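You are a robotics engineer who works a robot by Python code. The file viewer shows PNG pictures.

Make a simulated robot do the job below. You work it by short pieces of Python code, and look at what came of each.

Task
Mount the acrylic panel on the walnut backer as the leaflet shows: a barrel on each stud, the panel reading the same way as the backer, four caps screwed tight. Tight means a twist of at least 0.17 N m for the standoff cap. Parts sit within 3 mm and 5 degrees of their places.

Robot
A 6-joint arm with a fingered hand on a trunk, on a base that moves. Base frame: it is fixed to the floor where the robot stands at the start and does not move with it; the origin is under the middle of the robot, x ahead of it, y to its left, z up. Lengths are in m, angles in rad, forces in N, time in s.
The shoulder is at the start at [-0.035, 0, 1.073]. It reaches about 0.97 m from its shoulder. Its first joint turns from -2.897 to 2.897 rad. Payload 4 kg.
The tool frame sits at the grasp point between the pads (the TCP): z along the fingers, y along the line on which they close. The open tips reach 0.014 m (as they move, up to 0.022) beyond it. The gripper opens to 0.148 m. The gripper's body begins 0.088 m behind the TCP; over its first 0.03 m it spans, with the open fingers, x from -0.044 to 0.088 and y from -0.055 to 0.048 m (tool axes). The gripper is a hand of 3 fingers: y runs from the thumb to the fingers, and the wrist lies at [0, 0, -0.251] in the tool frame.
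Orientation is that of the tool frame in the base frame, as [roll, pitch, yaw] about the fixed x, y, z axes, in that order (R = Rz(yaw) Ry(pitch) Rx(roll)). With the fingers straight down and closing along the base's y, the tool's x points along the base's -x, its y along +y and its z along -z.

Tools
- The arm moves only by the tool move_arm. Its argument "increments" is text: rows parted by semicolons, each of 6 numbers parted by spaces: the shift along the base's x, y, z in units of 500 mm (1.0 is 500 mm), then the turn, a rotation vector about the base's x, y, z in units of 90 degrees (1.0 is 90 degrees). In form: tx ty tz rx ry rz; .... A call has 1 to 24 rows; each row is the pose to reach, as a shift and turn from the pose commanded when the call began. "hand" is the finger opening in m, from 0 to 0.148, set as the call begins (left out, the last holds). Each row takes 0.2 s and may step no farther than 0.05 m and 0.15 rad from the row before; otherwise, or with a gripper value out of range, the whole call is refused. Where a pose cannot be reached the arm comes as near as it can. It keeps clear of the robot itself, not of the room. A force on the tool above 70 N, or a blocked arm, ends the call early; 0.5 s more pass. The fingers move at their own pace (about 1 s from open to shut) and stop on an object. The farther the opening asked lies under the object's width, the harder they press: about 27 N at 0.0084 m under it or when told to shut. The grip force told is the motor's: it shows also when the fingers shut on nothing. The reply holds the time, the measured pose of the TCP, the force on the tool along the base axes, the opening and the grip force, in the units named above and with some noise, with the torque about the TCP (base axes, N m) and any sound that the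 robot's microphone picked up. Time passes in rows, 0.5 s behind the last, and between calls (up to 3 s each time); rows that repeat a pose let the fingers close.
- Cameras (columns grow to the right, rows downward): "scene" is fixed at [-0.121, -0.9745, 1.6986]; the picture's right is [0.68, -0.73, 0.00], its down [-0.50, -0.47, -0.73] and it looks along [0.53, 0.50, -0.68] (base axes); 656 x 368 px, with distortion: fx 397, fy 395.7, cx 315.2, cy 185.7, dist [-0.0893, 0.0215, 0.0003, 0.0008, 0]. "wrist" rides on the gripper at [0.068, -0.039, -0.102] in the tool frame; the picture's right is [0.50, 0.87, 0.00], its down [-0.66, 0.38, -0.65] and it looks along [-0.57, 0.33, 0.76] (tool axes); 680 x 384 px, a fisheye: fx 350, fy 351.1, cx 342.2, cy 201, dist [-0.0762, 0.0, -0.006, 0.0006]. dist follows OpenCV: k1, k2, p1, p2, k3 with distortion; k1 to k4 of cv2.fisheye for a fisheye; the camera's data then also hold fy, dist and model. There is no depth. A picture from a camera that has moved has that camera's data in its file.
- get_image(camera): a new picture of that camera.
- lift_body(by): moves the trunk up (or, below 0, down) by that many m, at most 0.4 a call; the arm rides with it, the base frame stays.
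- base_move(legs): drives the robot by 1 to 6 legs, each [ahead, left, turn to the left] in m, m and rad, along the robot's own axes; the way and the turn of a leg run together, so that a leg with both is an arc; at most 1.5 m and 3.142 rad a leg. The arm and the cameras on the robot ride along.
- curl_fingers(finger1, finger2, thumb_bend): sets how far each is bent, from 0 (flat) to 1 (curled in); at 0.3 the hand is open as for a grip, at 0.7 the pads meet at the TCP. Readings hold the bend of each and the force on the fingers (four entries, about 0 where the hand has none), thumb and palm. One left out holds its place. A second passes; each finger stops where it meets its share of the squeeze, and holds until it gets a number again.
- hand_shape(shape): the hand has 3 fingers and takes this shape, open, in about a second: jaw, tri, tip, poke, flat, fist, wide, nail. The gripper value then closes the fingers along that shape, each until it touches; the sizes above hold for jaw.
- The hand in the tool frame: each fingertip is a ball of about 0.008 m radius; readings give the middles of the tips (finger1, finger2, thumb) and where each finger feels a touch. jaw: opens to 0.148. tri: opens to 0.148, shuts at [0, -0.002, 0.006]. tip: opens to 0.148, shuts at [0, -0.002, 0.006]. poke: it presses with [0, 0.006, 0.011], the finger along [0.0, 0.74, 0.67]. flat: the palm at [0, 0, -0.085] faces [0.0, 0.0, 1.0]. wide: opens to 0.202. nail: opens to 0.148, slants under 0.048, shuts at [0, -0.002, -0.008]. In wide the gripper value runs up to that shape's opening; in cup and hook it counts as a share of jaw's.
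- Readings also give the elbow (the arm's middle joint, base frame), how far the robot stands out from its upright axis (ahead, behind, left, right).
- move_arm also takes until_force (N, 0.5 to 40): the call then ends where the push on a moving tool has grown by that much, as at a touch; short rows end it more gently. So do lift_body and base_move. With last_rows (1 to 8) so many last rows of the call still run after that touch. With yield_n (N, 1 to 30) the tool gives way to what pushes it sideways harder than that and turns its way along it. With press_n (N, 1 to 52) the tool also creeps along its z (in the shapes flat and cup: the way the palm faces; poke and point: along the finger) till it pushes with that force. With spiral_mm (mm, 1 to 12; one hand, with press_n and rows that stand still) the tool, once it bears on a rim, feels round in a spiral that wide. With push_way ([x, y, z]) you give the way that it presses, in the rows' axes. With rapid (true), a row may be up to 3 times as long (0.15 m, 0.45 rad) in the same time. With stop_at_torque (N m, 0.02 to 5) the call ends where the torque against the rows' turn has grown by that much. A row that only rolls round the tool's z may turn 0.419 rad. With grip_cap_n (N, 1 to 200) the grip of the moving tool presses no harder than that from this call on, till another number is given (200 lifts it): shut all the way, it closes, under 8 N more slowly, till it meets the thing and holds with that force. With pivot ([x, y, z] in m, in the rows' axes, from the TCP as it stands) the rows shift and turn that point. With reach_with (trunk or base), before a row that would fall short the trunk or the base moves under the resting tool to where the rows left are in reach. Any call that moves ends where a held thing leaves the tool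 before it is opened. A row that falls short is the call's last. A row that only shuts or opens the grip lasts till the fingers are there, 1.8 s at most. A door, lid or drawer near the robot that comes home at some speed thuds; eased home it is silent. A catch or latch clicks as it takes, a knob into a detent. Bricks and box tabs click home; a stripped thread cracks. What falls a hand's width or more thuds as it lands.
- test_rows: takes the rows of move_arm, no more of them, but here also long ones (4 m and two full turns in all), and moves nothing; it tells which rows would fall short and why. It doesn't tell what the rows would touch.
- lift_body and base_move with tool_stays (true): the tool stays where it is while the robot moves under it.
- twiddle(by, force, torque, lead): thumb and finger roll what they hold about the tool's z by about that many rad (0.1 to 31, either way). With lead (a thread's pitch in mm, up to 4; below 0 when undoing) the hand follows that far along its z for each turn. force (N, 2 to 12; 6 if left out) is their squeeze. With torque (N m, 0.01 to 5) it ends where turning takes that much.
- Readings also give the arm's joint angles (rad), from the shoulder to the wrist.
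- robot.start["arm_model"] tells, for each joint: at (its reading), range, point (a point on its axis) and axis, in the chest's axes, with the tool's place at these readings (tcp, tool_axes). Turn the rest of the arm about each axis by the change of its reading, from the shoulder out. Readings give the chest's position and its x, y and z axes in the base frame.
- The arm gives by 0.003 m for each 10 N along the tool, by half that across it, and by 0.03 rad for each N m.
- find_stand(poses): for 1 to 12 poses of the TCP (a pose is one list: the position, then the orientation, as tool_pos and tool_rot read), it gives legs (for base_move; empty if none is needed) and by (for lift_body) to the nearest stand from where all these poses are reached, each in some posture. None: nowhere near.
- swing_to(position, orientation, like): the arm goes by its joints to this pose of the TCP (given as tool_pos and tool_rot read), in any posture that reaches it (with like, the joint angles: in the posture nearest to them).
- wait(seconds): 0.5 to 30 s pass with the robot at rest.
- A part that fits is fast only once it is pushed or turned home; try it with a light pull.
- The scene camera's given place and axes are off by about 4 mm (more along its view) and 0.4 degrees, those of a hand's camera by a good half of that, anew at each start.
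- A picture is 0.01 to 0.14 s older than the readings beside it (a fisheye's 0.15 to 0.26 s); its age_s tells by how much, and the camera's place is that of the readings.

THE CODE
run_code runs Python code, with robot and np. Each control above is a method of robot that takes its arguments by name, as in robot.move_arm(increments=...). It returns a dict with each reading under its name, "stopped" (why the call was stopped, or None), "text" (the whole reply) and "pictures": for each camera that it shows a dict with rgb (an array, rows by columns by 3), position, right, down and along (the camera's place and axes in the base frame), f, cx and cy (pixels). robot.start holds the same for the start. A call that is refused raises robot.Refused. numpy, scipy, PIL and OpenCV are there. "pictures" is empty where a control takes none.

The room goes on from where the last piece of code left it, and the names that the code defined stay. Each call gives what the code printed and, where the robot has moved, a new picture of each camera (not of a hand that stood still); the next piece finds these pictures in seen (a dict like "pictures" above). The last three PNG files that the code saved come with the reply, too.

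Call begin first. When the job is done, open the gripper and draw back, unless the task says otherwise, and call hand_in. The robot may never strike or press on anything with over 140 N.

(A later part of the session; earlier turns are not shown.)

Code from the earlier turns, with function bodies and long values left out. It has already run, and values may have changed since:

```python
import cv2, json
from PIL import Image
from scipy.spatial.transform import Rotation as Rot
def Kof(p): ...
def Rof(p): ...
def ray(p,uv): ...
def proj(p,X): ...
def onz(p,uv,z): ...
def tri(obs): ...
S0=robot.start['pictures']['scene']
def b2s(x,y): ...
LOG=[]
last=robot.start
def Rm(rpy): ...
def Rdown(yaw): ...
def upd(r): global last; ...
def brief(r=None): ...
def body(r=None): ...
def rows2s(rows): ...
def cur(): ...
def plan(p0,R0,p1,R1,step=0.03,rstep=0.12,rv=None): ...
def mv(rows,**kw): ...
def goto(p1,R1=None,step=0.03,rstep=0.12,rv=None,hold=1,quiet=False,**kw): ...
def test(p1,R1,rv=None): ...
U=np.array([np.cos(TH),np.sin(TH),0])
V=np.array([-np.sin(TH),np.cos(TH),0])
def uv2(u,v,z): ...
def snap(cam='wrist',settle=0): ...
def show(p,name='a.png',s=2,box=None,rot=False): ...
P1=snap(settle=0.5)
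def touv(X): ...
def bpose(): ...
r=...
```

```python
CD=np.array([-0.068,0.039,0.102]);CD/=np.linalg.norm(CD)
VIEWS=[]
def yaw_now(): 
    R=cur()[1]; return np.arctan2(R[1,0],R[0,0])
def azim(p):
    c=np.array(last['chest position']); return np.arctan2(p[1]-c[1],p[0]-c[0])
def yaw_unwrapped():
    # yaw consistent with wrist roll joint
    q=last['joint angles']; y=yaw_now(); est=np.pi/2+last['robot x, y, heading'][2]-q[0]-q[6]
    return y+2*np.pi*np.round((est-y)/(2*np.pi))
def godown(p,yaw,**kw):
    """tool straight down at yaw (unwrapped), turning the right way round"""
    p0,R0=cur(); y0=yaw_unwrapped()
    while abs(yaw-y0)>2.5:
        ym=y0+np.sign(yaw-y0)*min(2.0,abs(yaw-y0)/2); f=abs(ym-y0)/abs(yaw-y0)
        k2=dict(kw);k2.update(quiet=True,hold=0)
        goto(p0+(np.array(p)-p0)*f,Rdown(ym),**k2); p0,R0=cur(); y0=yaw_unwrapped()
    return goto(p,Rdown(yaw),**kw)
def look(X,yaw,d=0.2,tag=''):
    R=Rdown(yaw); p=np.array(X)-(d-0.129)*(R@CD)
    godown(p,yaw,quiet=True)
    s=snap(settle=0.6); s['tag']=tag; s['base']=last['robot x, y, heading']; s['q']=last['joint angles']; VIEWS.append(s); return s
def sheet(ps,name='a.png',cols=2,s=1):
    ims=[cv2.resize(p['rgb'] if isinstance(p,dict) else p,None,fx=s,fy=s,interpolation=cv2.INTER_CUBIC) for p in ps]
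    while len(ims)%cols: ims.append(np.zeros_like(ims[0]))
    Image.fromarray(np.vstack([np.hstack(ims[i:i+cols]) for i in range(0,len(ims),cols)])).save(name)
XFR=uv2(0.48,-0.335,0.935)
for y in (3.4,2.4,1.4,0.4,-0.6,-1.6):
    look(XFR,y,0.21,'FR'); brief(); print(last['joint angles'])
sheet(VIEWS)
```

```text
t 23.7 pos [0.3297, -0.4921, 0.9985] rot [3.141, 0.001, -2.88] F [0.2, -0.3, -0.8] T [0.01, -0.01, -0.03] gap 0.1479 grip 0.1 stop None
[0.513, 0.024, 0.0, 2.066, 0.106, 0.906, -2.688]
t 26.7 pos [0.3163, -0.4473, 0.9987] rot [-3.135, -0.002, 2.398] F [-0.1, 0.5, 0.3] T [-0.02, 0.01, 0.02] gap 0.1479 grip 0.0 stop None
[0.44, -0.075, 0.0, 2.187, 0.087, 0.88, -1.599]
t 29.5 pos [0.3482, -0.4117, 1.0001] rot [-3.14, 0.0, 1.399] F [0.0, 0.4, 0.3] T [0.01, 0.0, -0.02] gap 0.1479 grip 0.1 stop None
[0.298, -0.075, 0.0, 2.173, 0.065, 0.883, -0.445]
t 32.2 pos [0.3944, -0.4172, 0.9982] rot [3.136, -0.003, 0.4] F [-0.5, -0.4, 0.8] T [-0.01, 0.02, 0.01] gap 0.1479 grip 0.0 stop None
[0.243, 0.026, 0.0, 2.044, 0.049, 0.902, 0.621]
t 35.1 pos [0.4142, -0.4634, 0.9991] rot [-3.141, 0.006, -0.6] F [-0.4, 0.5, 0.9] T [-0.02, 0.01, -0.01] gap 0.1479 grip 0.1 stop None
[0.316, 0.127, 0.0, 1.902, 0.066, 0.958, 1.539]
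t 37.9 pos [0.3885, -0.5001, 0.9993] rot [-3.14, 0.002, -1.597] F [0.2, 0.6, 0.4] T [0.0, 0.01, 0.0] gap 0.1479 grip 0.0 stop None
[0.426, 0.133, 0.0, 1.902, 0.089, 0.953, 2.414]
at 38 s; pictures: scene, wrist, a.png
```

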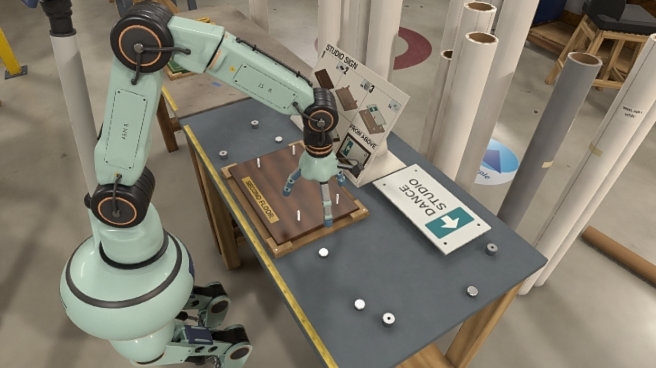

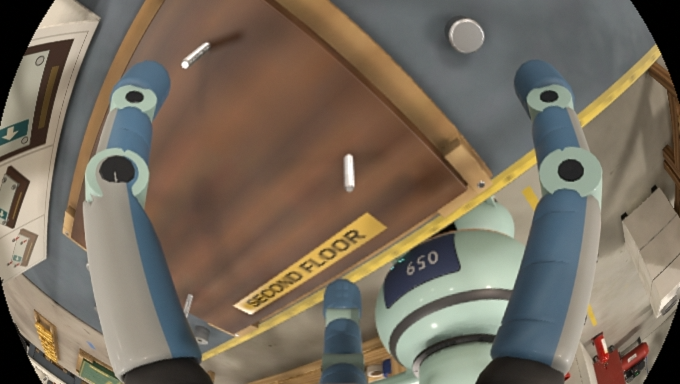

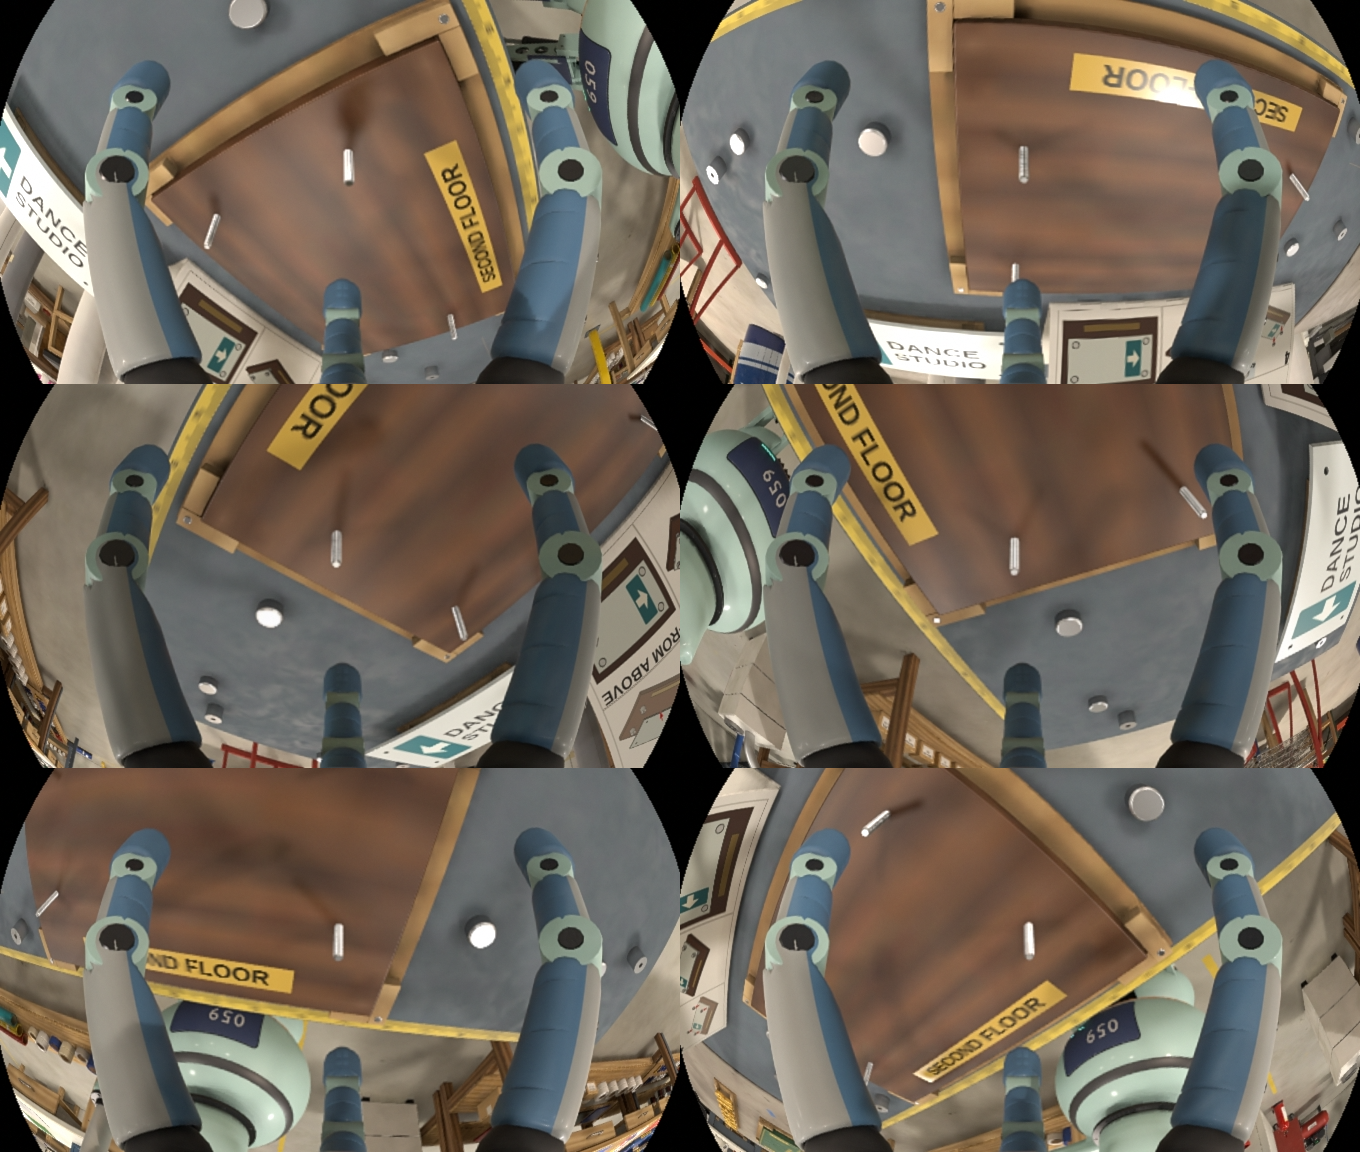

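```python
from scipy.optimize import least_squares
HE=np.zeros(6)
def corr(p,he=None):
    he=HE if he is None else he
    q=dict(p); R=Rof(p)
    q['position']=np.array(p['position'])+R@he[:3]
    R2=R@Rot.from_rotvec(he[3:6]).as_matrix()
    q['right'],q['down'],q['along']=R2[:,0],R2[:,1],R2[:,2]
    if len(he)>6: q['f']=p['f']*(1+he[6]); q['fy']=p['fy']*(1+he[6])
    return q
off=[(0,0),(680,0),(0,384),(680,384),(0,768),(680,768)]
marks={'labA':{0:(457,141),1:(1073,54),2:(267,453),3:(909,545),4:(293,993),5:(1066,995)}, # label right end, near side?
'labB':{0:(425,152),1:(1070,90),2:(299,470),3:(938,533),4:(293,969),5:(1048,981)},
'screwFR':{0:(444,20),1:(940,7),2:(188,520),3:(937,620),4:(378,1019),5:(1162,952)},
'screwBR':{1:(961,290),2:(447,656)},
'cap':{0:(248,12),1:(872,142),2:(268,617),3:(1069,626),4:(481,935),5:(1147,804)},
'stud':{0:(349,181),1:(1023,178),2:(336,563),3:(1014,571),4:(338,956),5:(1030,955)},
'labC':{0:(501,286),1:(1302,105),5:(914,1074)},'labD':{0:(483,293),1:(1295,131),5:(935,1082)}}
marks['labA'][3],marks['labB'][3]=(909,545),(938,533)
for n,m in marks.items():
    print(n,*tri([(VIEWS[i],np.array(uv)-off[i]) for i,uv in m.items()]))
def ortho(p,C,half,res=0.00025,ax=(None,None)):
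    # top view in table axes: up = +U, right = -V
    hx,hy=(half,half) if np.isscalar(half) else half
    a=np.arange(-hx,hx+res/2,res); b=np.arange(-hy,hy+res/2,res)
    A,B=np.meshgrid(a,b)
    X=np.array(C)+A[...,None]*(-V)+B[...,None]*(-U)
    uv=proj(p,X.reshape(-1,3)).reshape(A.shape+(2,)).astype(np.float32)
    return cv2.remap(p['rgb'],uv[...,0],uv[...,1],cv2.INTER_CUBIC)
```

```text
labA [ 0.3013 -0.414   0.9068] [array([-2. , -1.6]), array([0.3, 0.8]), array([ 0.2, -1. ]), array([0.8, 0.2]), array([-1.9,  0.8]), array([1.3, 0.6])]
labB [ 0.3237 -0.4198  0.9056] [array([-0.7,  0.1]), array([-0.4, -0.6]), array([ 1. , -0.4]), array([-0.5, -0.6]), array([0.6, 2.3]), array([-0.9, -1. ])]
screwFR [ 0.2553 -0.4827  0.8989] [array([-0.7, -2.5]), array([0.5, 1. ]), array([0.4, 0.1]), array([-0.2, -0.4]), array([-0.3,  1. ]), array([-0.8,  0.4])]
screwBR [ 0.5126 -0.5557  0.8985] [array([ 0.3, -0.8]), array([0.2, 0.8])]
cap [ 0.3357 -0.5677  0.8895] [array([-0.4, -2.3]), array([1.6, 0.1]), array([ 1.4, -0.2]), array([-0.3,  0.6]), array([0.6, 0.9]), array([-0.5,  0.3])]
stud [ 0.3603 -0.4568  0.9375] [array([-0.7, -0.7]), array([0.3, 0.2]), array([-0. ,  0.4]), array([-0.4, -1.1]), array([-0.1,  1.5]), array([-0.5, -0.4])]
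labC [ 0.369  -0.1876  0.8822] [array([-3.1, -1.8]), array([3.9, 2.3]), array([2.5, 0.1])]
labD [ 0.3626 -0.2552  0.9267] [array([ 6.3, -0.6]), array([-6.9, -0.1]), array([-4.4,  1.6])]
at 38 s; pictures: none, as the robot has not moved
```

```python
def a2s(x,y): return (260+(x+.5)/6-.5,20+(y+.5)/6-.5)
def p1(x,y): return (679.5-(x+.5)/2,383.5-(y+.5)/2)
for n,s,w in [('leaflet top right',a2s(900,460),p1(921,38)),('leaflet bottom right',a2s(588,1003),p1(939,545))]:
    X,e=tri([(S0,s),(P1,w)]); print(n,touv(X),e)
XFL=uv2(0.482,-0.077,0.935)
n0=len(VIEWS)
for y in (-0.6,0.76,2.33,3.9):
    look(XFL,y,0.21,'FL')
XL1=uv2(0.41,0.059,0.90);XL2=uv2(0.58,0.181,0.90)
look(XL1,3.9,0.25,'L1');look(XL2,3.6,0.25,'L2')
sheet(VIEWS[n0:]); brief()
```

```text
leaflet top right [ 0.8515 -0.292   1.1475] [array([0.1, 2.2]), array([2.2, 3.9])]
leaflet bottom right [ 0.6982 -0.2917  0.8832] [array([-1.6,  2.4]), array([1.5, 7. ])]
t 57.1 pos [0.5649, -0.0528, 0.9967] rot [-3.138, 0.003, -2.687] F [0.6, 0.5, 1.1] T [-0.02, -0.03, 0.01] gap 0.1479 grip 0.2 stop None
at 57 s; pictures: scene, wrist, a.png
```

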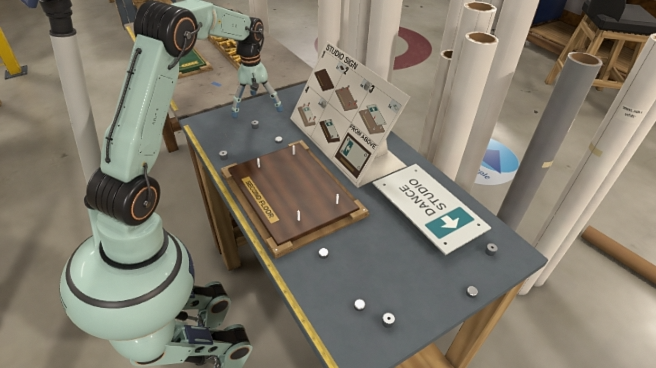

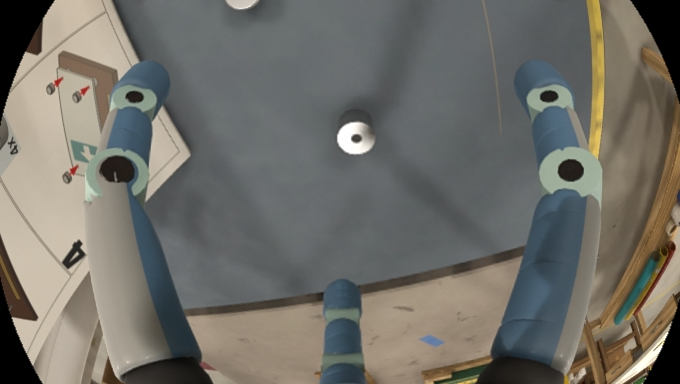

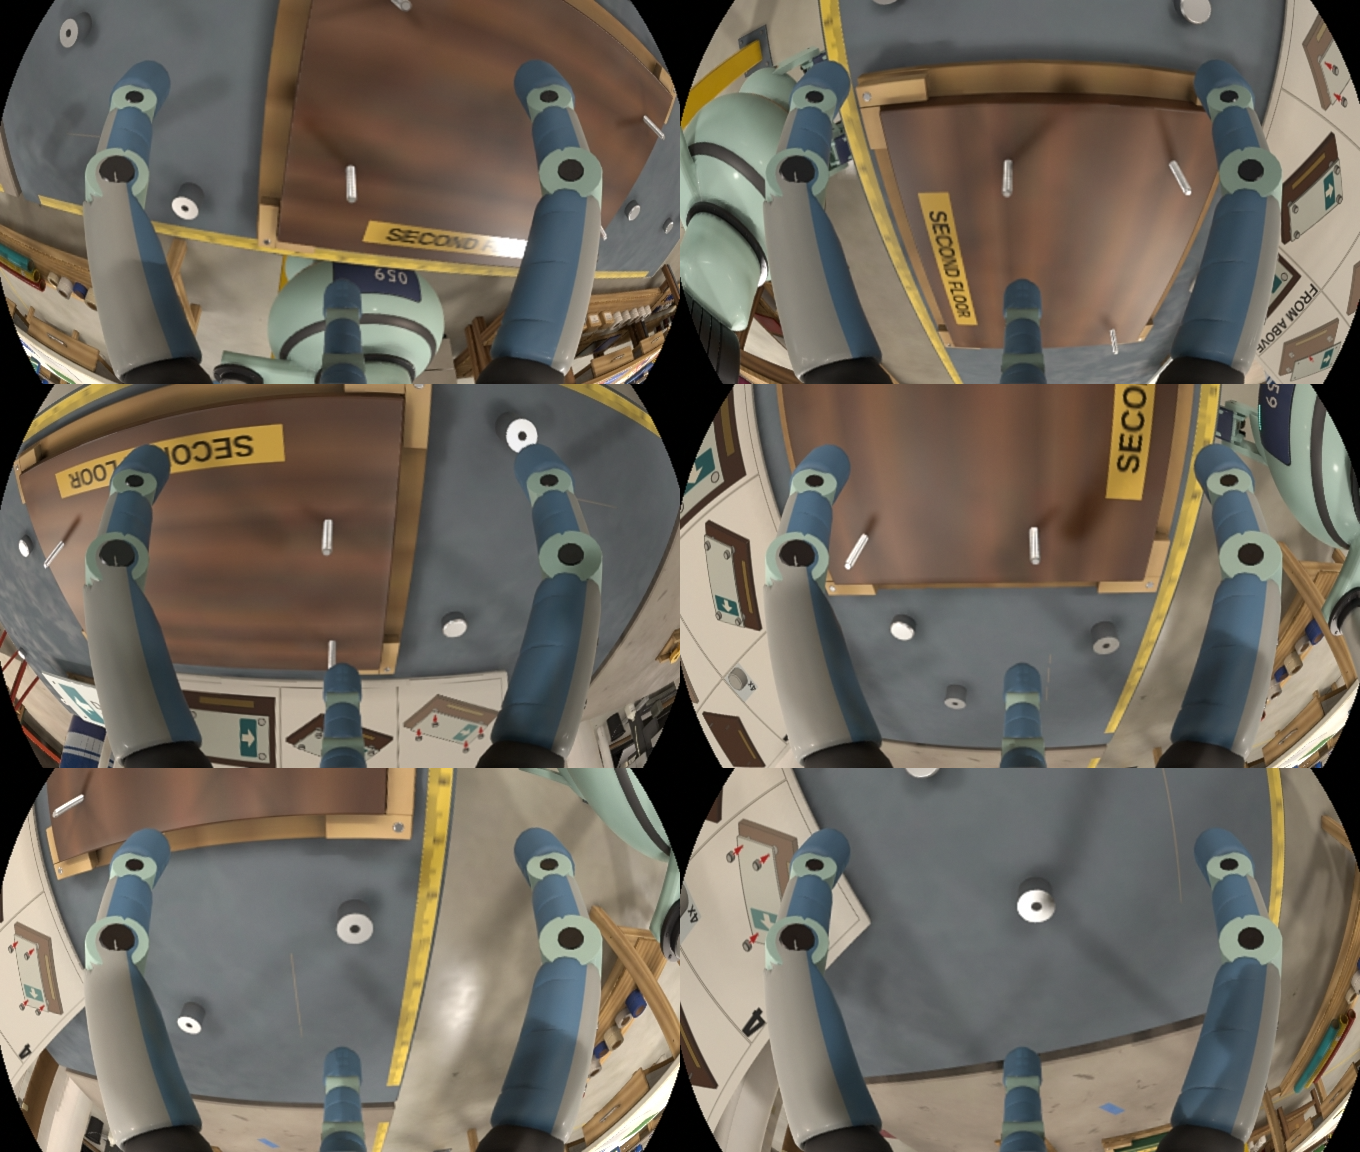

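```python
m2={'labC':{6:(362,242),7:(948,192),8:(283,424),9:(1142,500)},'labD':{6:(370,220),7:(918,194),8:(285,461),9:(1106,498)},
'L1':{6:(185,208),8:(522,435),9:(1105,645),10:(354,929)},'L2':{6:(68,33),9:(955,703),10:(189,1025),11:(1036,906)},
'capL':{7:(1195,11),8:(455,628),9:(902,631)},'studFL':{6:(351,198),7:(1007,192),8:(327,551),9:(1035,560)},
'studBL':{7:(1187,191),9:(848,566),10:(55,812)},'screwFL':{6:(267,241),7:(867,97),9:(1150,585),10:(398,827)},'screwBL':{8:(387,670),9:(832,589),10:(61,871)}}
OBS={n:{i:np.array(uv,float)-off[i%6] for i,uv in m.items()} for n,m in list(marks.items())+list(m2.items())}
OBS['studBR']={0:np.array([208,246.]),2:np.array([463,637-384.]),3:np.array([1204-680,515-384.]),5:np.array([865-680,833-768.])}
PT={}
for n,m in OBS.items():
    X,e=tri([(VIEWS[i],uv) for i,uv in m.items()]); PT[n]=X; print(n,touv(X),np.abs(e).max())
def visible(p,X):
    uv=proj(p,X); return 15<uv[0]<665 and 10<uv[1]<374 and (np.array(X)-p['position'])@p['along']>0
def patchsheet(names,half=0.014,res=0.00025,name='a.png',views=None,dmax=0.34):
    rows=[]
    for n in names:
        row=[]
        for i,p in enumerate(VIEWS):
            if views is not None and i not in views: continue
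            q=corr(p)
            if visible(q,PT[n]) and np.linalg.norm(PT[n]-q['position'])<dmax:
                o=ortho(q,PT[n],half,res).copy(); c=o.shape[0]//2
                o[c,::3]=(255,0,0);o[::3,c]=(255,0,0); cv2.putText(o,f'{n}:{i}',(2,12),0,0.4,(0,255,0),1); row.append(o)
        if row: rows.append(np.hstack(row))
    w=max(r.shape[1] for r in rows)
    Image.fromarray(np.vstack([np.pad(r,((0,0),(0,w-r.shape[1]),(0,0))) for r in rows])).save(name)
patchsheet(['labA','labB','labC','labD','screwFR','screwFL','cap','capL','L1','L2'],half=0.016)
```

```text
labA [ 0.4065 -0.3114  0.9068] 2.0
labB [ 0.4296 -0.3106  0.9056] 2.3
screwFR [ 0.3819 -0.3903  0.8989] 2.5
screwBR [ 0.6493 -0.3872  0.8985] 0.8
cap [ 0.4831 -0.449   0.8895] 2.3
stud [ 0.4752 -0.3356  0.9375] 1.5
labC [ 0.4107 -0.1109  0.9063] 22.1
labD [ 0.4217 -0.1095  0.9071] 21.5
L1 [0.403  0.0427 0.8972] 2.2
L2 [0.5601 0.1502 0.8991] 0.9
capL [0.5944 0.0317 0.8896] 1.4
studFL [ 0.4729 -0.0846  0.9364] 1.1
studBL [ 0.5932 -0.0836  0.9378] 2.1
screwFL [ 0.3787 -0.0321  0.8982] 1.3
screwBL [ 0.6464 -0.0292  0.8988] 1.4
studBR [ 0.5944 -0.3336  0.9388] 1.8
at 57 s; pictures: a.png
```

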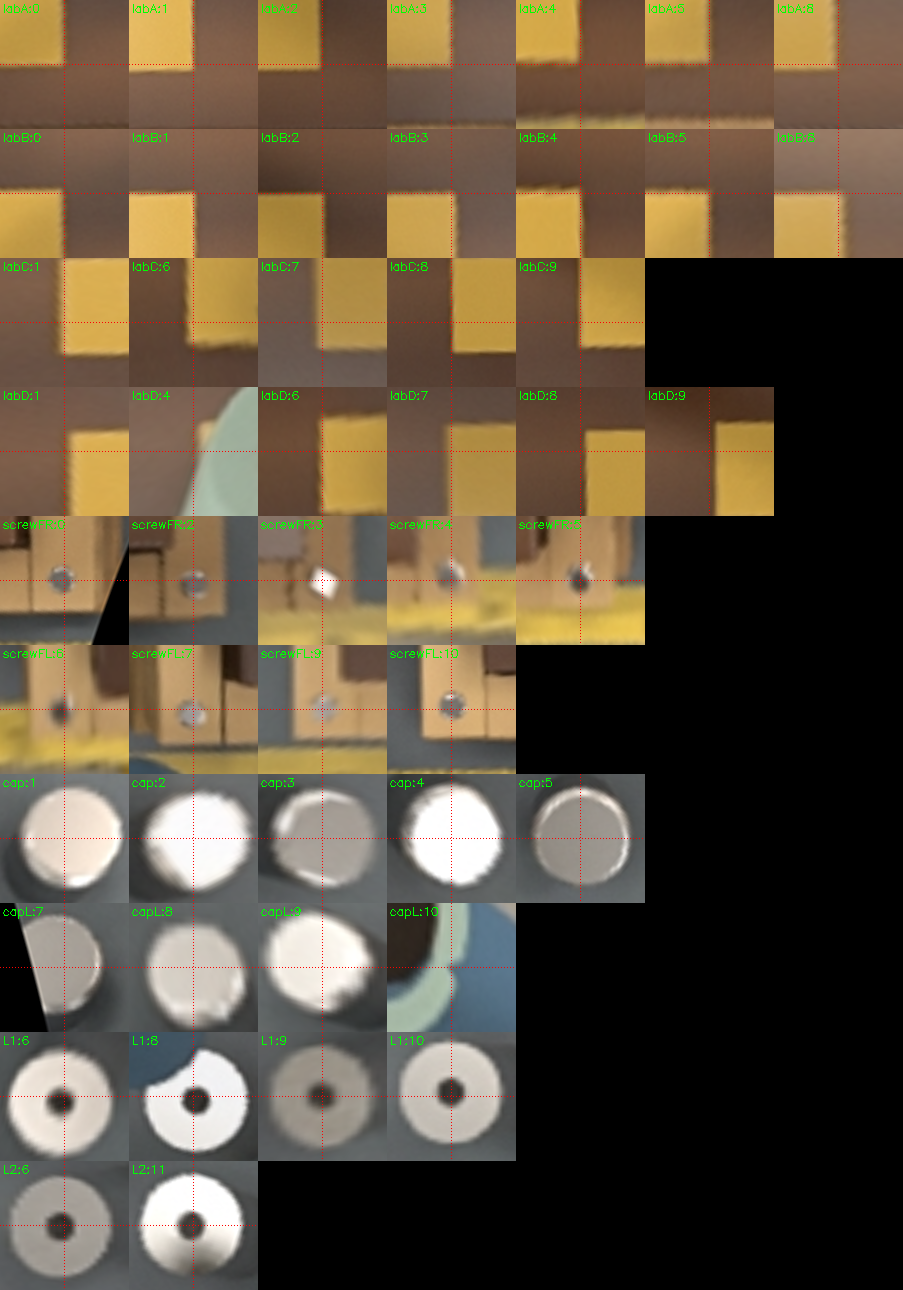

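```python
from scipy import ndimage as ndi
PT['labC']=uv2(0.4045,-0.1105,0.9063);PT['labD']=uv2(0.428,-0.111,0.9063)
def edge1d(prof,res):
    g=np.abs(np.gradient(ndi.gaussian_filter1d(prof,2))); k=np.argmax(g); lo,hi=max(k-6,0),min(k+7,len(g))
    w=np.clip(g[lo:hi]-0.3*g[k],0,None); return ((np.arange(lo,hi)*w).sum()/w.sum()-(len(prof)-1)/2)*res
def corner(q,X,su,sv):
    res=0.0002;o=ortho(q,X,0.008,res).astype(float); y=o[...,1]; n=len(y); c=n//2
    # su: label lies toward +U (1) or -U; sv: toward +V(1) or -V
    rs=slice(c-30,c-15) if su>0 else slice(c+15,c+30); cs=slice(c-30,c-15) if sv>0 else slice(c+15,c+30)
    dv=-edge1d(y[rs].mean(0),res); du=-edge1d(y[:,cs].mean(1),res)
    return X+du*U+dv*V
def hole(q,X,rad=0.0035,half=0.009):
    res=0.0002;o=ortho(q,X,half,res).astype(float).mean(2); n=len(o); yy,xx=(np.mgrid[:n,:n]-(n-1)/2)*res
    k=ndi.gaussian_filter(o,8); k[np.hypot(xx,yy)>half-rad]=1e9; j=np.unravel_index(np.argmin(k),k.shape); cx,cy=xx[j],yy[j]
    for it in range(4):
        r=np.hypot(xx-cx,yy-cy); lo=np.median(o[r<rad*0.5]); hi=np.percentile(o[(r>rad*1.45)&(r<rad*1.9)],25)
        w=np.clip((hi-0.15*(hi-lo)-o)/(0.7*(hi-lo)+1e-6),0,1)*(r<rad*1.6); cx,cy=(w*xx).sum()/w.sum(),(w*yy).sum()/w.sum()
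    return X-cx*V-cy*U, 2*np.sqrt(w.sum()*res**2/np.pi)
FO={}
for n,(su,sv),vs in [('labA',(1,1),[0,1,2,3,4,5,8]),('labB',(-1,1),[0,1,2,3,4,5,8]),('labC',(1,-1),[0,1,6,7,8,9]),('labD',(-1,-1),[0,1,6,7,8,9])]:
    FO[n]={i:proj(corr(VIEWS[i]),corner(corr(VIEWS[i]),PT[n],su,sv)) for i in vs}
for n,vs in [('L1',[6,8,9,10]),('L2',[6,9,10,11])]:
    FO[n]={}
    for i in vs:
        X,dia=hole(corr(VIEWS[i]),PT[n]); FO[n][i]=proj(corr(VIEWS[i]),X); print(n,i,dia)
WT={n:1 for n in FO}
for n in ('screwFR','screwFL','screwBL','stud','studFL','studBL','studBR'): FO[n]=OBS[n];WT[n]=0.3
def ba(nhe=6):
    names=list(FO)
    def f(x):
        he=x[:nhe];res=[]
        cs={}
        for k,n in enumerate(names):
            X=x[nhe+3*k:nhe+3*k+3]
            for i,uv in FO[n].items():
                if i not in cs: cs[i]=corr(VIEWS[i],he)
                res+=list((proj(cs[i],X)-uv)*WT[n])
        return np.r_[res,he[:3]/0.003*0.3,he[3:6]/0.005*0.3,he[6:]/0.005*0.3]
    x0=np.r_[np.zeros(nhe),np.concatenate([PT[n] for n in names])]
    s=least_squares(f,x0,loss='soft_l1',f_scale=0.5,x_scale=0.001)
    C=np.linalg.inv(s.jac.T@s.jac)*np.mean(s.fun**2)
    print('rms',np.sqrt(np.mean(s.fun**2)),'he',s.x[:nhe],'sd',np.sqrt(np.diag(C))[:nhe])
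    return s.x[:nhe],{n:s.x[nhe+3*k:nhe+3*k+3] for k,n in enumerate(names)}
he7,_=ba(7)
HE,pts=ba(6);PT.update(pts)
for n in FO: print(n,touv(PT[n]),{i:tuple(np.round(proj(corr(VIEWS[i]),PT[n])-uv,1).tolist()) for i,uv in FO[n].items()})
```

```text
L1 6 0.006479189711360793
L1 8 0.006871156537478264
L1 9 0.006549262666798625
L1 10 0.006795257193106842
L2 6 0.00690608704904773
L2 9 0.006545319356900031
L2 10 0.006358967103013381
L2 11 0.006555267006654955
rms 0.40588853526441554 he [ 0.0007  0.0003 -0.0006 -0.003  -0.0015 -0.0003  0.0007] sd [0.0004 0.0027 0.0031 0.0016 0.0014 0.001  0.0026]
rms 0.40744159102002225 he [ 0.0007  0.0004 -0.0006 -0.003  -0.0015 -0.0003] sd [0.0004 0.0027 0.0031 0.0016 0.0014 0.001 ]
labA [ 0.4059 -0.311   0.9075] {0: (0.1, -1.0), 1: (-0.3, 0.4), 2: (0.1, 0.0), 3: (-0.7, -1.1), 4: (-0.4, 0.4), 5: (0.1, -0.2), 8: (-0.2, 0.3)}
labB [ 0.43   -0.3108  0.9075] {0: (-0.0, -1.0), 1: (-0.4, 0.4), 2: (0.0, 0.1), 3: (-0.9, -1.2), 4: (-0.5, 0.3), 5: (0.0, -0.1), 8: (-0.1, 0.3)}
labC [ 0.4039 -0.1104  0.9071] {0: (0.2, 0.1), 1: (-0.5, 0.4), 6: (0.4, -0.1), 7: (-0.4, -0.1), 8: (0.8, 0.3), 9: (0.5, -0.3)}
labD [ 0.4282 -0.1102  0.9069] {0: (0.3, -0.2), 1: (-0.7, 0.4), 6: (0.2, 0.3), 7: (-0.2, -0.2), 8: (0.8, 0.4), 9: (0.2, -0.3)}
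L1 [0.4031 0.042  0.8999] {6: (0.6, -0.5), 8: (0.8, 1.6), 9: (0.2, 0.1), 10: (0.9, -0.3)}
L2 [0.5598 0.1506 0.9006] {6: (-0.4, -0.2), 9: (0.3, 0.3), 10: (1.4, 0.1), 11: (-0.6, -0.4)}
screwFR [ 0.3821 -0.39    0.901 ] {0: (-0.8, -2.6), 1: (-0.1, 0.8), 2: (-0.2, -0.0), 3: (-0.7, -0.6), 4: (-0.8, 0.9), 5: (-1.1, 0.7)}
screwFL [ 0.379  -0.0322  0.9003] {6: (0.0, 0.3), 7: (0.4, -0.1), 9: (-0.6, 0.1), 10: (0.6, -0.1)}
screwBL [ 0.6457 -0.029   0.901 ] {8: (1.1, 1.2), 9: (0.4, -0.5), 10: (-0.0, -0.6)}
stud [ 0.4753 -0.3356  0.9392] {0: (-1.3, -0.6), 1: (-0.3, 0.3), 2: (-0.6, 0.5), 3: (-1.0, -1.0), 4: (-0.7, 1.5), 5: (-1.1, -0.4)}
studFL [ 0.4729 -0.0846  0.938 ] {6: (-0.1, -0.1), 7: (-1.1, 0.2), 8: (0.5, 0.5), 9: (-0.5, -0.6)}
studBL [ 0.5927 -0.0829  0.939 ] {7: (0.1, 1.0), 9: (-0.1, -0.8), 10: (1.4, 2.0)}
studBR [ 0.594  -0.3337  0.9407] {0: (-1.0, -0.2), 2: (0.7, 1.5), 3: (-1.9, -0.7), 5: (0.1, 0.1)}
at 57 s; pictures: none, as the robot has not moved
```

```python
def still(n=1,**kw): return mv([np.zeros(6)]*n,**kw)
godown(uv2(0.50,0.10,1.02),2.33)
pics=[]
for sh,gs in [('wide',(0.202,0.17,0.14)),('jaw',(0.06,0.04,0.025)),('nail',(0.04,0.025)),('tip',(0.06,0.04,0.025))]:
    r=upd(robot.hand_shape(shape=sh))
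    for g in gs:
        r=still(2,hand=g); print(sh,g,r['finger_gap'],r['bend'],r['fingertips'])
    pics.append(snap(settle=0.5))
sheet(pics)
```

```text
t 59.7 pos [0.5096, -0.045, 1.0208] rot [3.133, -0.001, 2.333] F [0.7, 1.3, 0.3] T [0.02, 0.02, 0.03] gap 0.1479 grip 0.1 stop None
wide 0.202 0.2015 [0.04, 0.04, 0.0] [[0.0959, 0.0551, -0.0124], [-0.096, 0.0555, -0.012], [0.0002, -0.1091, -0.0126]]
wide 0.17 0.1673 [0.21, 0.21, 0.17] [[0.0798, 0.0459, -0.0007], [-0.0794, 0.0455, -0.0003], [0.0, -0.0925, -0.0009]]
wide 0.14 0.1383 [0.32, 0.32, 0.33] [[0.0661, 0.0389, 0.0055], [-0.0666, 0.0392, 0.0061], [0.0001, -0.0774, 0.0061]]
jaw 0.06 0.0582 [0.54, 0.54, 0.54] [[0.0319, 0.019, 0.0064], [-0.032, 0.0182, 0.0059], [-0.0003, -0.0377, 0.0066]]
jaw 0.04 0.0391 [0.59, 0.59, 0.59] [[0.0236, 0.0139, 0.0056], [-0.0236, 0.014, 0.0065], [0.0004, -0.0284, 0.0067]]
jaw 0.025 0.0234 [0.64, 0.64, 0.64] [[0.0174, 0.0104, 0.0065], [-0.0167, 0.0099, 0.0052], [-0.0002, -0.0208, 0.0063]]
nail 0.04 0.038 [0.64, 0.64, 0.52] [[0.0241, 0.0142, -0.0085], [-0.0248, 0.014, -0.0083], [0.0001, -0.0278, -0.0096]]
nail 0.025 0.0243 [0.69, 0.69, 0.56] [[0.0164, 0.0095, -0.0085], [-0.017, 0.0094, -0.008], [-0.0002, -0.02, -0.0084]]
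tip 0.06 0.0575 [0.54, 0.54, 0.54] [[0.0322, 0.0178, 0.006], [-0.0323, 0.0184, 0.0057], [-0.0001, -0.0371, 0.0057]]
tip 0.04 0.0401 [0.6, 0.6, 0.59] [[0.0237, 0.0143, 0.0061], [-0.025, 0.0141, 0.006], [-0.0004, -0.0279, 0.006]]
tip 0.025 0.0249 [0.64, 0.64, 0.63] [[0.017, 0.01, 0.0046], [-0.0173, 0.0106, 0.0051], [-0.0003, -0.0199, 0.0063]]
at 83 s; pictures: scene, wrist, a.png
```

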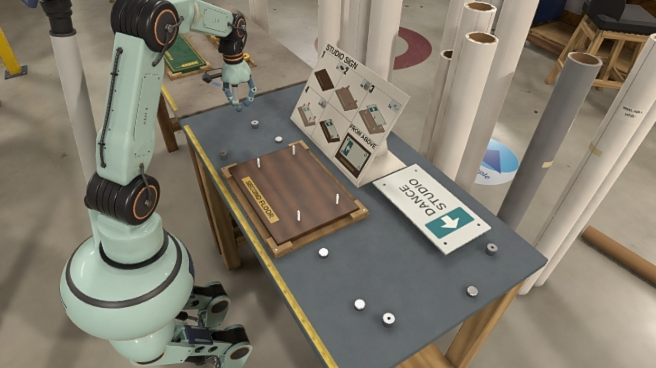

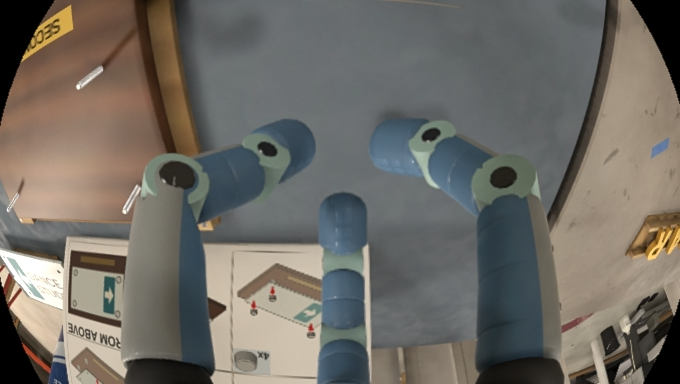

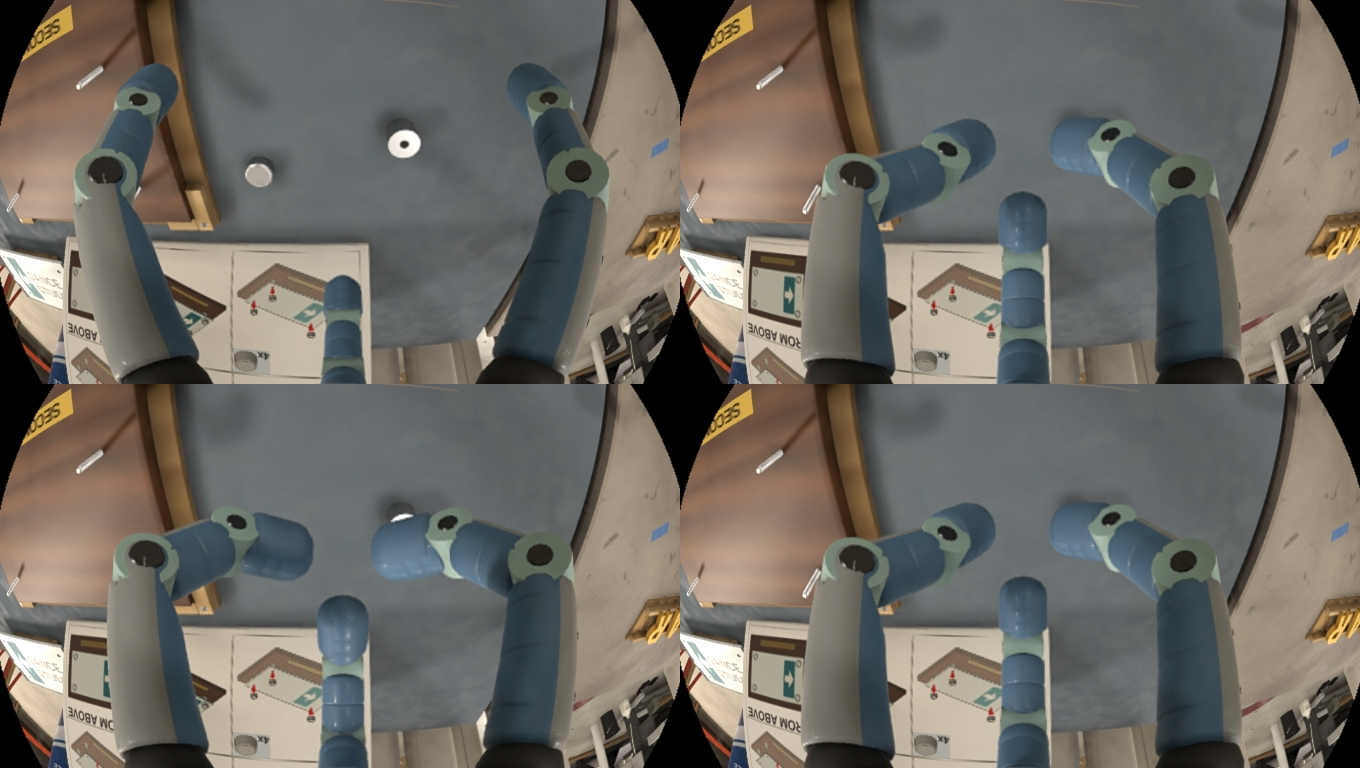

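```python
def fine(p,yaw=None,R=None,tol=0.00025,n=4,quiet=False):
    R=Rdown(yaw) if R is None else R
    for i in range(n):
        p0,R0=cur(); dp=np.array(p)-p0; rv=Rot.from_matrix(R@R0.T).as_rotvec()
        if np.linalg.norm(dp)<tol and np.linalg.norm(rv)<0.004: break
        goto(p,R,hold=2,quiet=True)
    if not quiet: brief()
def extra(r=None):
    r=r or last
    return [l for l in r['text'].split('\n') if l.split(':')[0] not in robot.start]
def down(dz,f=3,step=0.003,**kw):
    n=int(np.ceil(abs(dz)/step)); 
    return mv([np.r_[0,0,-dz*(i+1)/n,0,0,0] for i in range(n)],until_force=f,**kw)
def up(dz,step=0.008,hold=1,**kw):
    n=int(np.ceil(abs(dz)/step)); rows=[np.r_[0,0,dz*(i+1)/n,0,0,0] for i in range(n)]
    return mv(rows+[rows[-1]]*hold,**kw)
still(1,hand=0.05)
YB=2.33
X=PT['L1'].copy()
godown([X[0],X[1],0.94],YB); fine([X[0],X[1],0.935],YB)
s=snap(settle=0.5);VIEWS.append(s); h,d=hole(corr(s),X); print(touv(h),d,touv(X))
fine([X[0],X[1],0.905],YB)
s=snap(settle=0.5);VIEWS.append(s); h,d=hole(corr(s),X); print(touv(h),d,touv(X))
show(s)
```

```text
t 84.7 pos [0.3957, -0.0745, 0.9403] rot [-3.136, 0.002, 2.324] F [0.1, -0.1, 0.4] T [0.02, 0.0, 0.02] gap 0.0498 grip 0.1 stop None
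t 87.5 pos [0.3977, -0.0739, 0.9349] rot [3.137, 0.0, 2.325] F [0.5, -0.3, 1.5] T [0.03, -0.01, 0.02] gap 0.0498 grip 0.0 stop None
[0.4038 0.049  0.8999] 0.006679393963247939 [0.4031 0.042  0.8999]
t 90.8 pos [0.3982, -0.0737, 0.9027] rot [3.136, 0.001, 2.326] F [-0.1, -0.3, -1.2] T [0.0, -0.01, 0.02] gap 0.0498 grip 0.0 stop None
[0.4017 0.048  0.8999] 0.006458430729327669 [0.4031 0.042  0.8999]
at 91 s; pictures: scene, wrist, a.png
```

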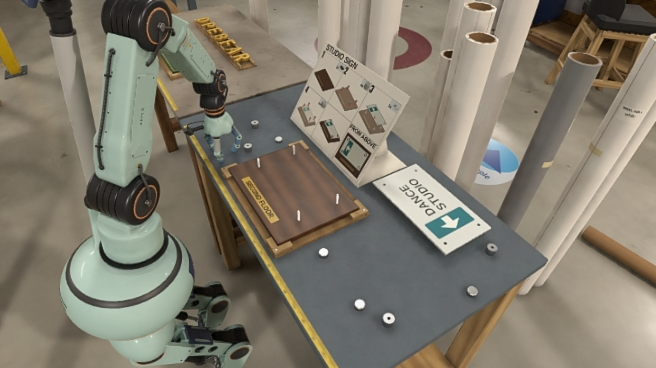

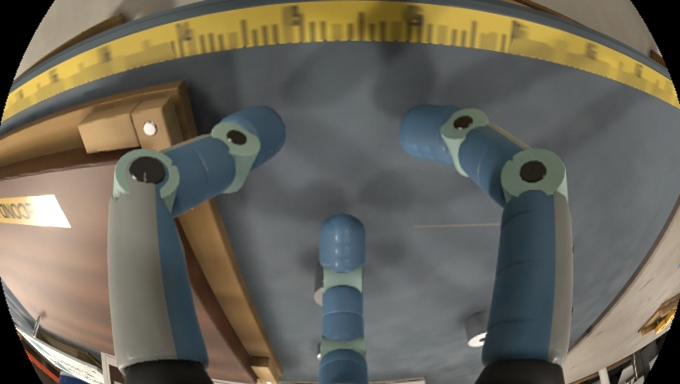

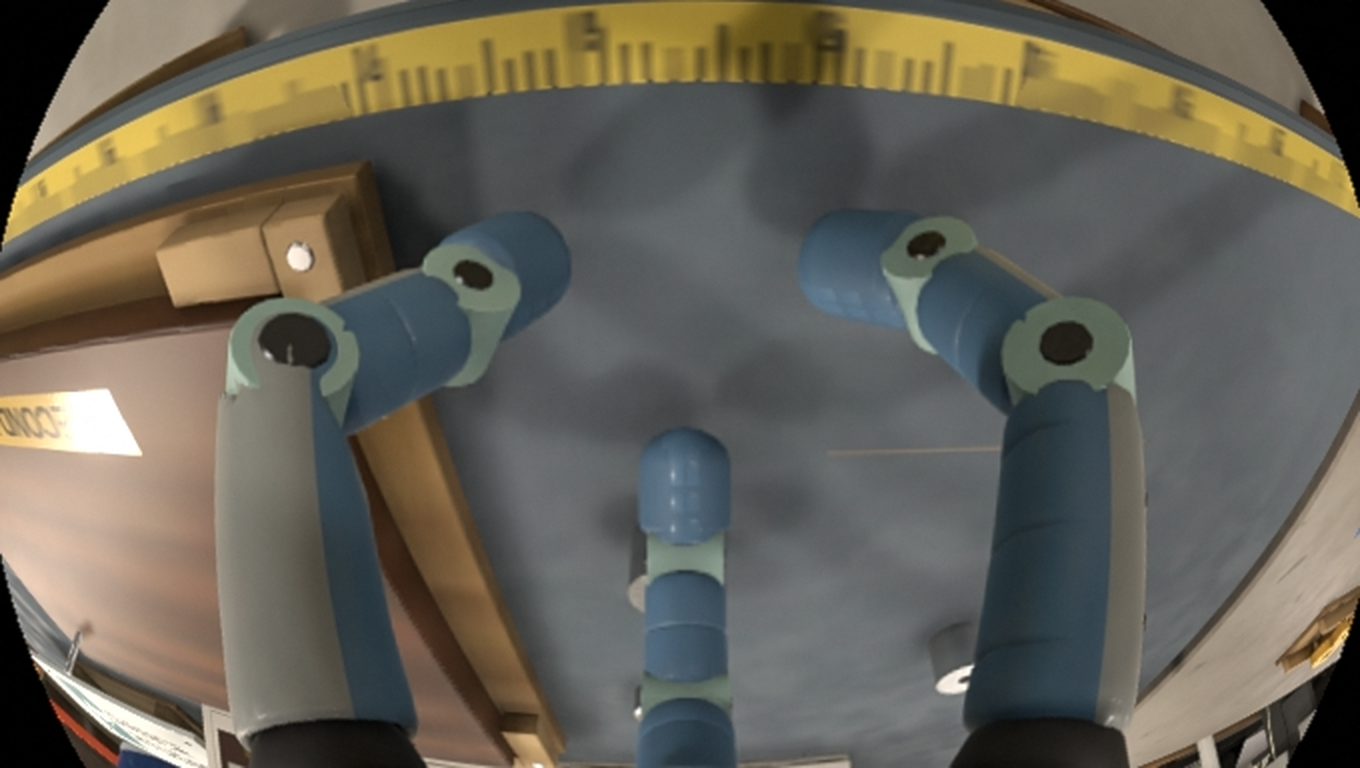

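```python
for r in LOG[-16:]: print(r['t'],r['tool_pos'],r['tool_rot'],r['wrist_force'],r['finger_gap'],r['stopped'],extra(r),r['chest position'])
show(VIEWS[-2],'a.png'); show(seen['scene'],'b.png',5,(170,90,330,210))
```

```text
79.6 [0.5096, -0.045, 1.0208] [3.132, -0.002, 2.334] [0.0, -0.3, 0.0] 0.0575 None ['mean force: [-0.18, -0.12, 0.14]', "joints allow a turn about the tool's z of: [3.316, -2.618]"] [0.0113, -0.214, 1.0777]
80.9 [0.5096, -0.045, 1.0208] [3.132, -0.002, 2.334] [0.1, 0.6, 0.2] 0.0401 None ['mean force: [0.09, 0.01, 0.01]', "joints allow a turn about the tool's z of: [3.316, -2.618]"] [0.0113, -0.214, 1.0777]
82.1 [0.5096, -0.045, 1.0208] [3.132, -0.002, 2.334] [0.4, -0.3, 0.5] 0.0249 None ['mean force: [-0.06, -0.1, 0.08]', "joints allow a turn about the tool's z of: [3.316, -2.618]"] [0.0113, -0.214, 1.0777]
82.6 [0.5096, -0.045, 1.0208] [3.132, -0.002, 2.334] [0.0, 0.5, 0.7] 0.0262 None ['mean force: [-0.02, -0.07, 0.09]'] [0.0113, -0.214, 1.0777]
83.3 [0.5096, -0.045, 1.0208] [3.132, -0.002, 2.334] [-0.1, 0.6, -0.6] 0.0497 None ['mean force: [-0.07, 0.22, -0.04]', "joints allow a turn about the tool's z of: [3.316, -2.618]"] [0.0113, -0.214, 1.0777]
84.7 [0.3957, -0.0745, 0.9403] [-3.136, 0.002, 2.324] [0.1, -0.1, 0.4] 0.0498 None ["joints allow a turn about the tool's z of: [3.142, -2.793]"] [0.0112, -0.2139, 1.0777]
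85.4 [0.3994, -0.0751, 0.9342] [-3.135, 0.0, 2.333] [0.2, 0.6, 0.3] 0.0498 None ['mean force: [0.05, -0.23, 0.19]', "joints allow a turn about the tool's z of: [3.142, -2.793]"] [0.0111, -0.214, 1.0777]
86.1 [0.3976, -0.0749, 0.9342] [3.138, 0.001, 2.334] [0.9, 0.1, 0.5] 0.0498 None ['mean force: [-0.13, 0.13, -0.12]', "joints allow a turn about the tool's z of: [3.142, -2.793]"] [0.0113, -0.214, 1.0777]
86.8 [0.3995, -0.0741, 0.9369] [3.138, 0.001, 2.334] [-0.1, -0.2, 0.4] 0.0498 None ['mean force: [0.14, 0.26, 0.05]', "joints allow a turn about the tool's z of: [3.142, -2.793]"] [0.0113, -0.214, 1.0777]
87.5 [0.3977, -0.0739, 0.9349] [3.137, 0.0, 2.325] [0.5, -0.3, 1.5] 0.0498 None ['mean force: [0.2, 0.0, 0.15]', "joints allow a turn about the tool's z of: [3.142, -2.793]"] [0.0113, -0.214, 1.0777]
88.0 [0.3978, -0.0739, 0.9349] [3.137, 0.0, 2.325] [-0.4, 0.2, 0.3] 0.0498 None ['mean force: [-0.01, 0.02, 0.22]'] [0.0113, -0.214, 1.0777]
88.8 [0.3986, -0.0741, 0.905] [-3.136, -0.001, 2.324] [-0.1, 0.5, -1.0] 0.0498 None ['mean force: [0.35, 0.38, -0.54]', "joints allow a turn about the tool's z of: [3.142, -2.793]"] [0.0108, -0.2142, 1.0776]
89.4 [0.399, -0.0738, 0.9049] [3.138, -0.001, 2.334] [0.6, 0.8, 0.7] 0.0498 None ['mean force: [0.13, -0.42, -0.02]', "joints allow a turn about the tool's z of: [3.142, -2.793]"] [0.0113, -0.214, 1.0777]
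90.1 [0.3978, -0.074, 0.906] [-3.137, 0.001, 2.334] [-0.1, 0.4, -0.4] 0.0498 None ['mean force: [-0.09, -0.24, -0.19]', "joints allow a turn about the tool's z of: [3.142, -2.793]"] [0.0113, -0.214, 1.0777]
90.8 [0.3982, -0.0737, 0.9027] [3.136, 0.001, 2.326] [-0.1, -0.3, -1.2] 0.0498 None ['mean force: [0.18, 0.15, -0.46]', "joints allow a turn about the tool's z of: [3.142, -2.793]"] [0.0113, -0.214, 1.0777]
91.3 [0.3981, -0.0738, 0.9027] [3.136, 0.001, 2.326] [-0.4, 0.4, 0.0] 0.0498 None ['mean force: [-0.15, 0.17, 0.24]'] [0.0113, -0.214, 1.0777]
at 91 s; pictures: a.png, b.png
```

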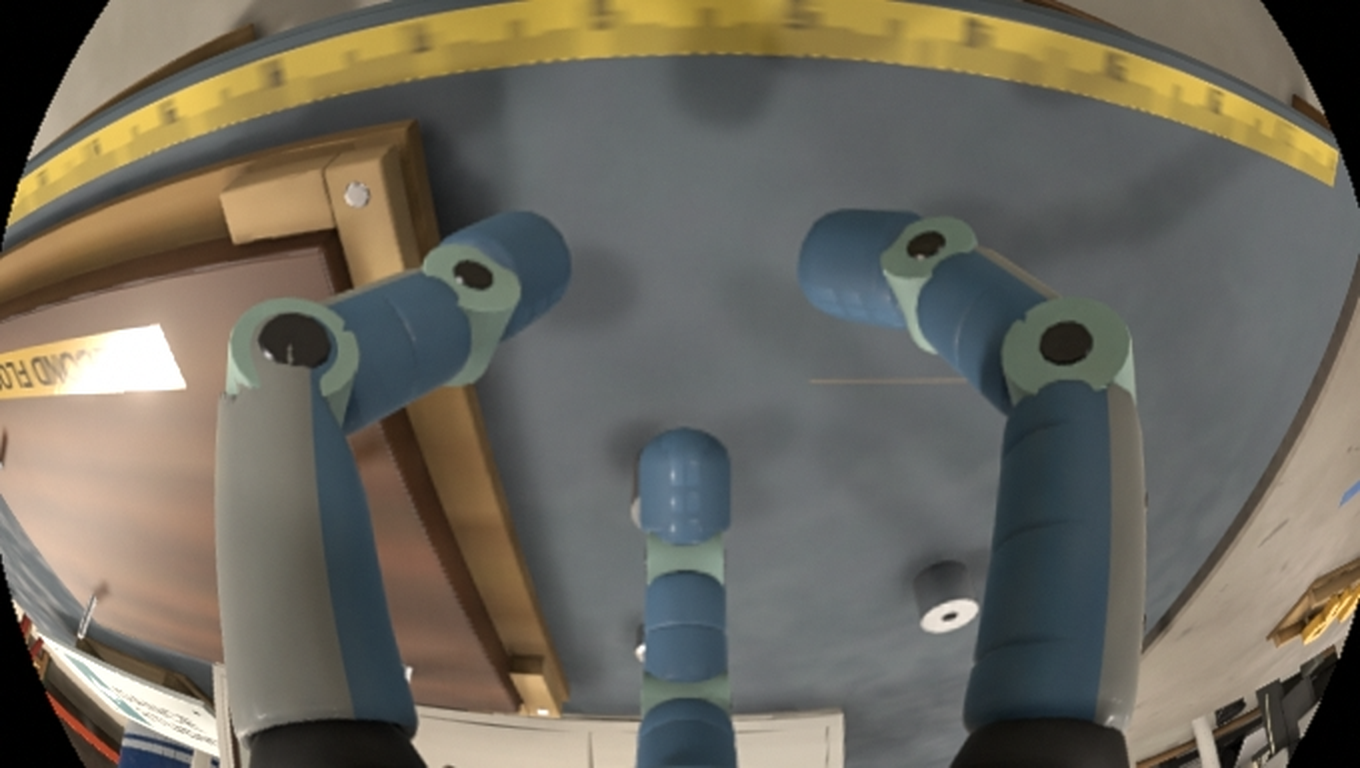

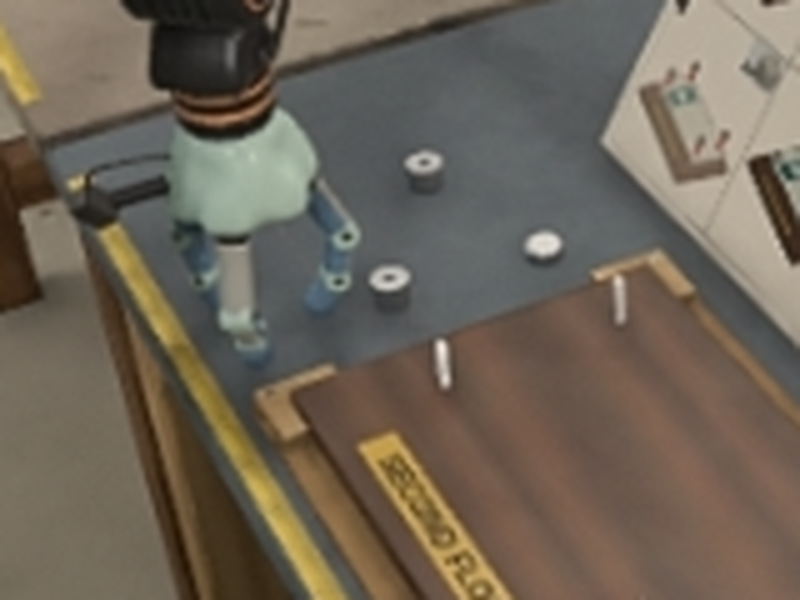

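```python
VIEWS=VIEWS[:12]
r=down(0.015,f=3,step=0.001); brief(); print(extra(), r['finger forces'], r['fingertips'])
r=still(3); brief(); print(extra(), r['finger forces'])
up(0.08); still(1,hand=0.10)
Xg=onz(seen['scene'],(248,145.5),0.90); print(touv(Xg))
a=look(Xg,2.33,0.2,'L1'); b=look(Xg,3.6,0.2,'L1'); c=look(Xg,1.0,0.2,'L1')
sheet([a,b,c])
d=cv2.absdiff(snap('scene')['rgb'],S0['rgb']); show(np.clip(d.astype(int)*3,0,255).astype(np.uint8),'b.png',2)
```

```text
t 94.0 pos [0.3982, -0.0736, 0.8947] rot [3.138, 0.001, 2.326] F [-0.4, 0.0, 0.8] T [0.0, 0.03, 0.03] gap 0.0504 grip 0.0 stop stopped in row 11: the force on the tool changed by as much as was asked; the commanded pose now lies on the row's line, as far along as the tool got
['touch: [-, -, [-0.0005, -0.0355, 0.0146]]', "joints allow a turn about the tool's z of: [3.142, -2.793]", "stopped in row 11: the force on the tool changed by as much as was asked; the commanded pose now lies on the row's line, as far along as the tool got"] [0.1, 0.1, 0.1, 0.1, 0.7, 0.0] [[0.028, 0.0162, 0.0057], [-0.0283, 0.016, 0.0058], [-0.0005, -0.0329, 0.006]]
t 94.8 pos [0.3982, -0.0736, 0.8947] rot [3.136, 0.001, 2.326] F [0.4, 0.7, 0.4] T [-0.02, 0.02, -0.03] gap 0.0506 grip 0.1 stop None
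['mean force: [-0.09, 0.42, 0.56]', 'touch: [-, -, [0.0002, -0.0347, 0.0153]]', "joints allow a turn about the tool's z of: [3.142, -2.793]"] [0.0, 0.0, 0.0, 0.0, 0.3, 0.0]
[0.4984 0.0486 0.9   ]
at 109 s; pictures: scene, wrist, a.png, b.png
```

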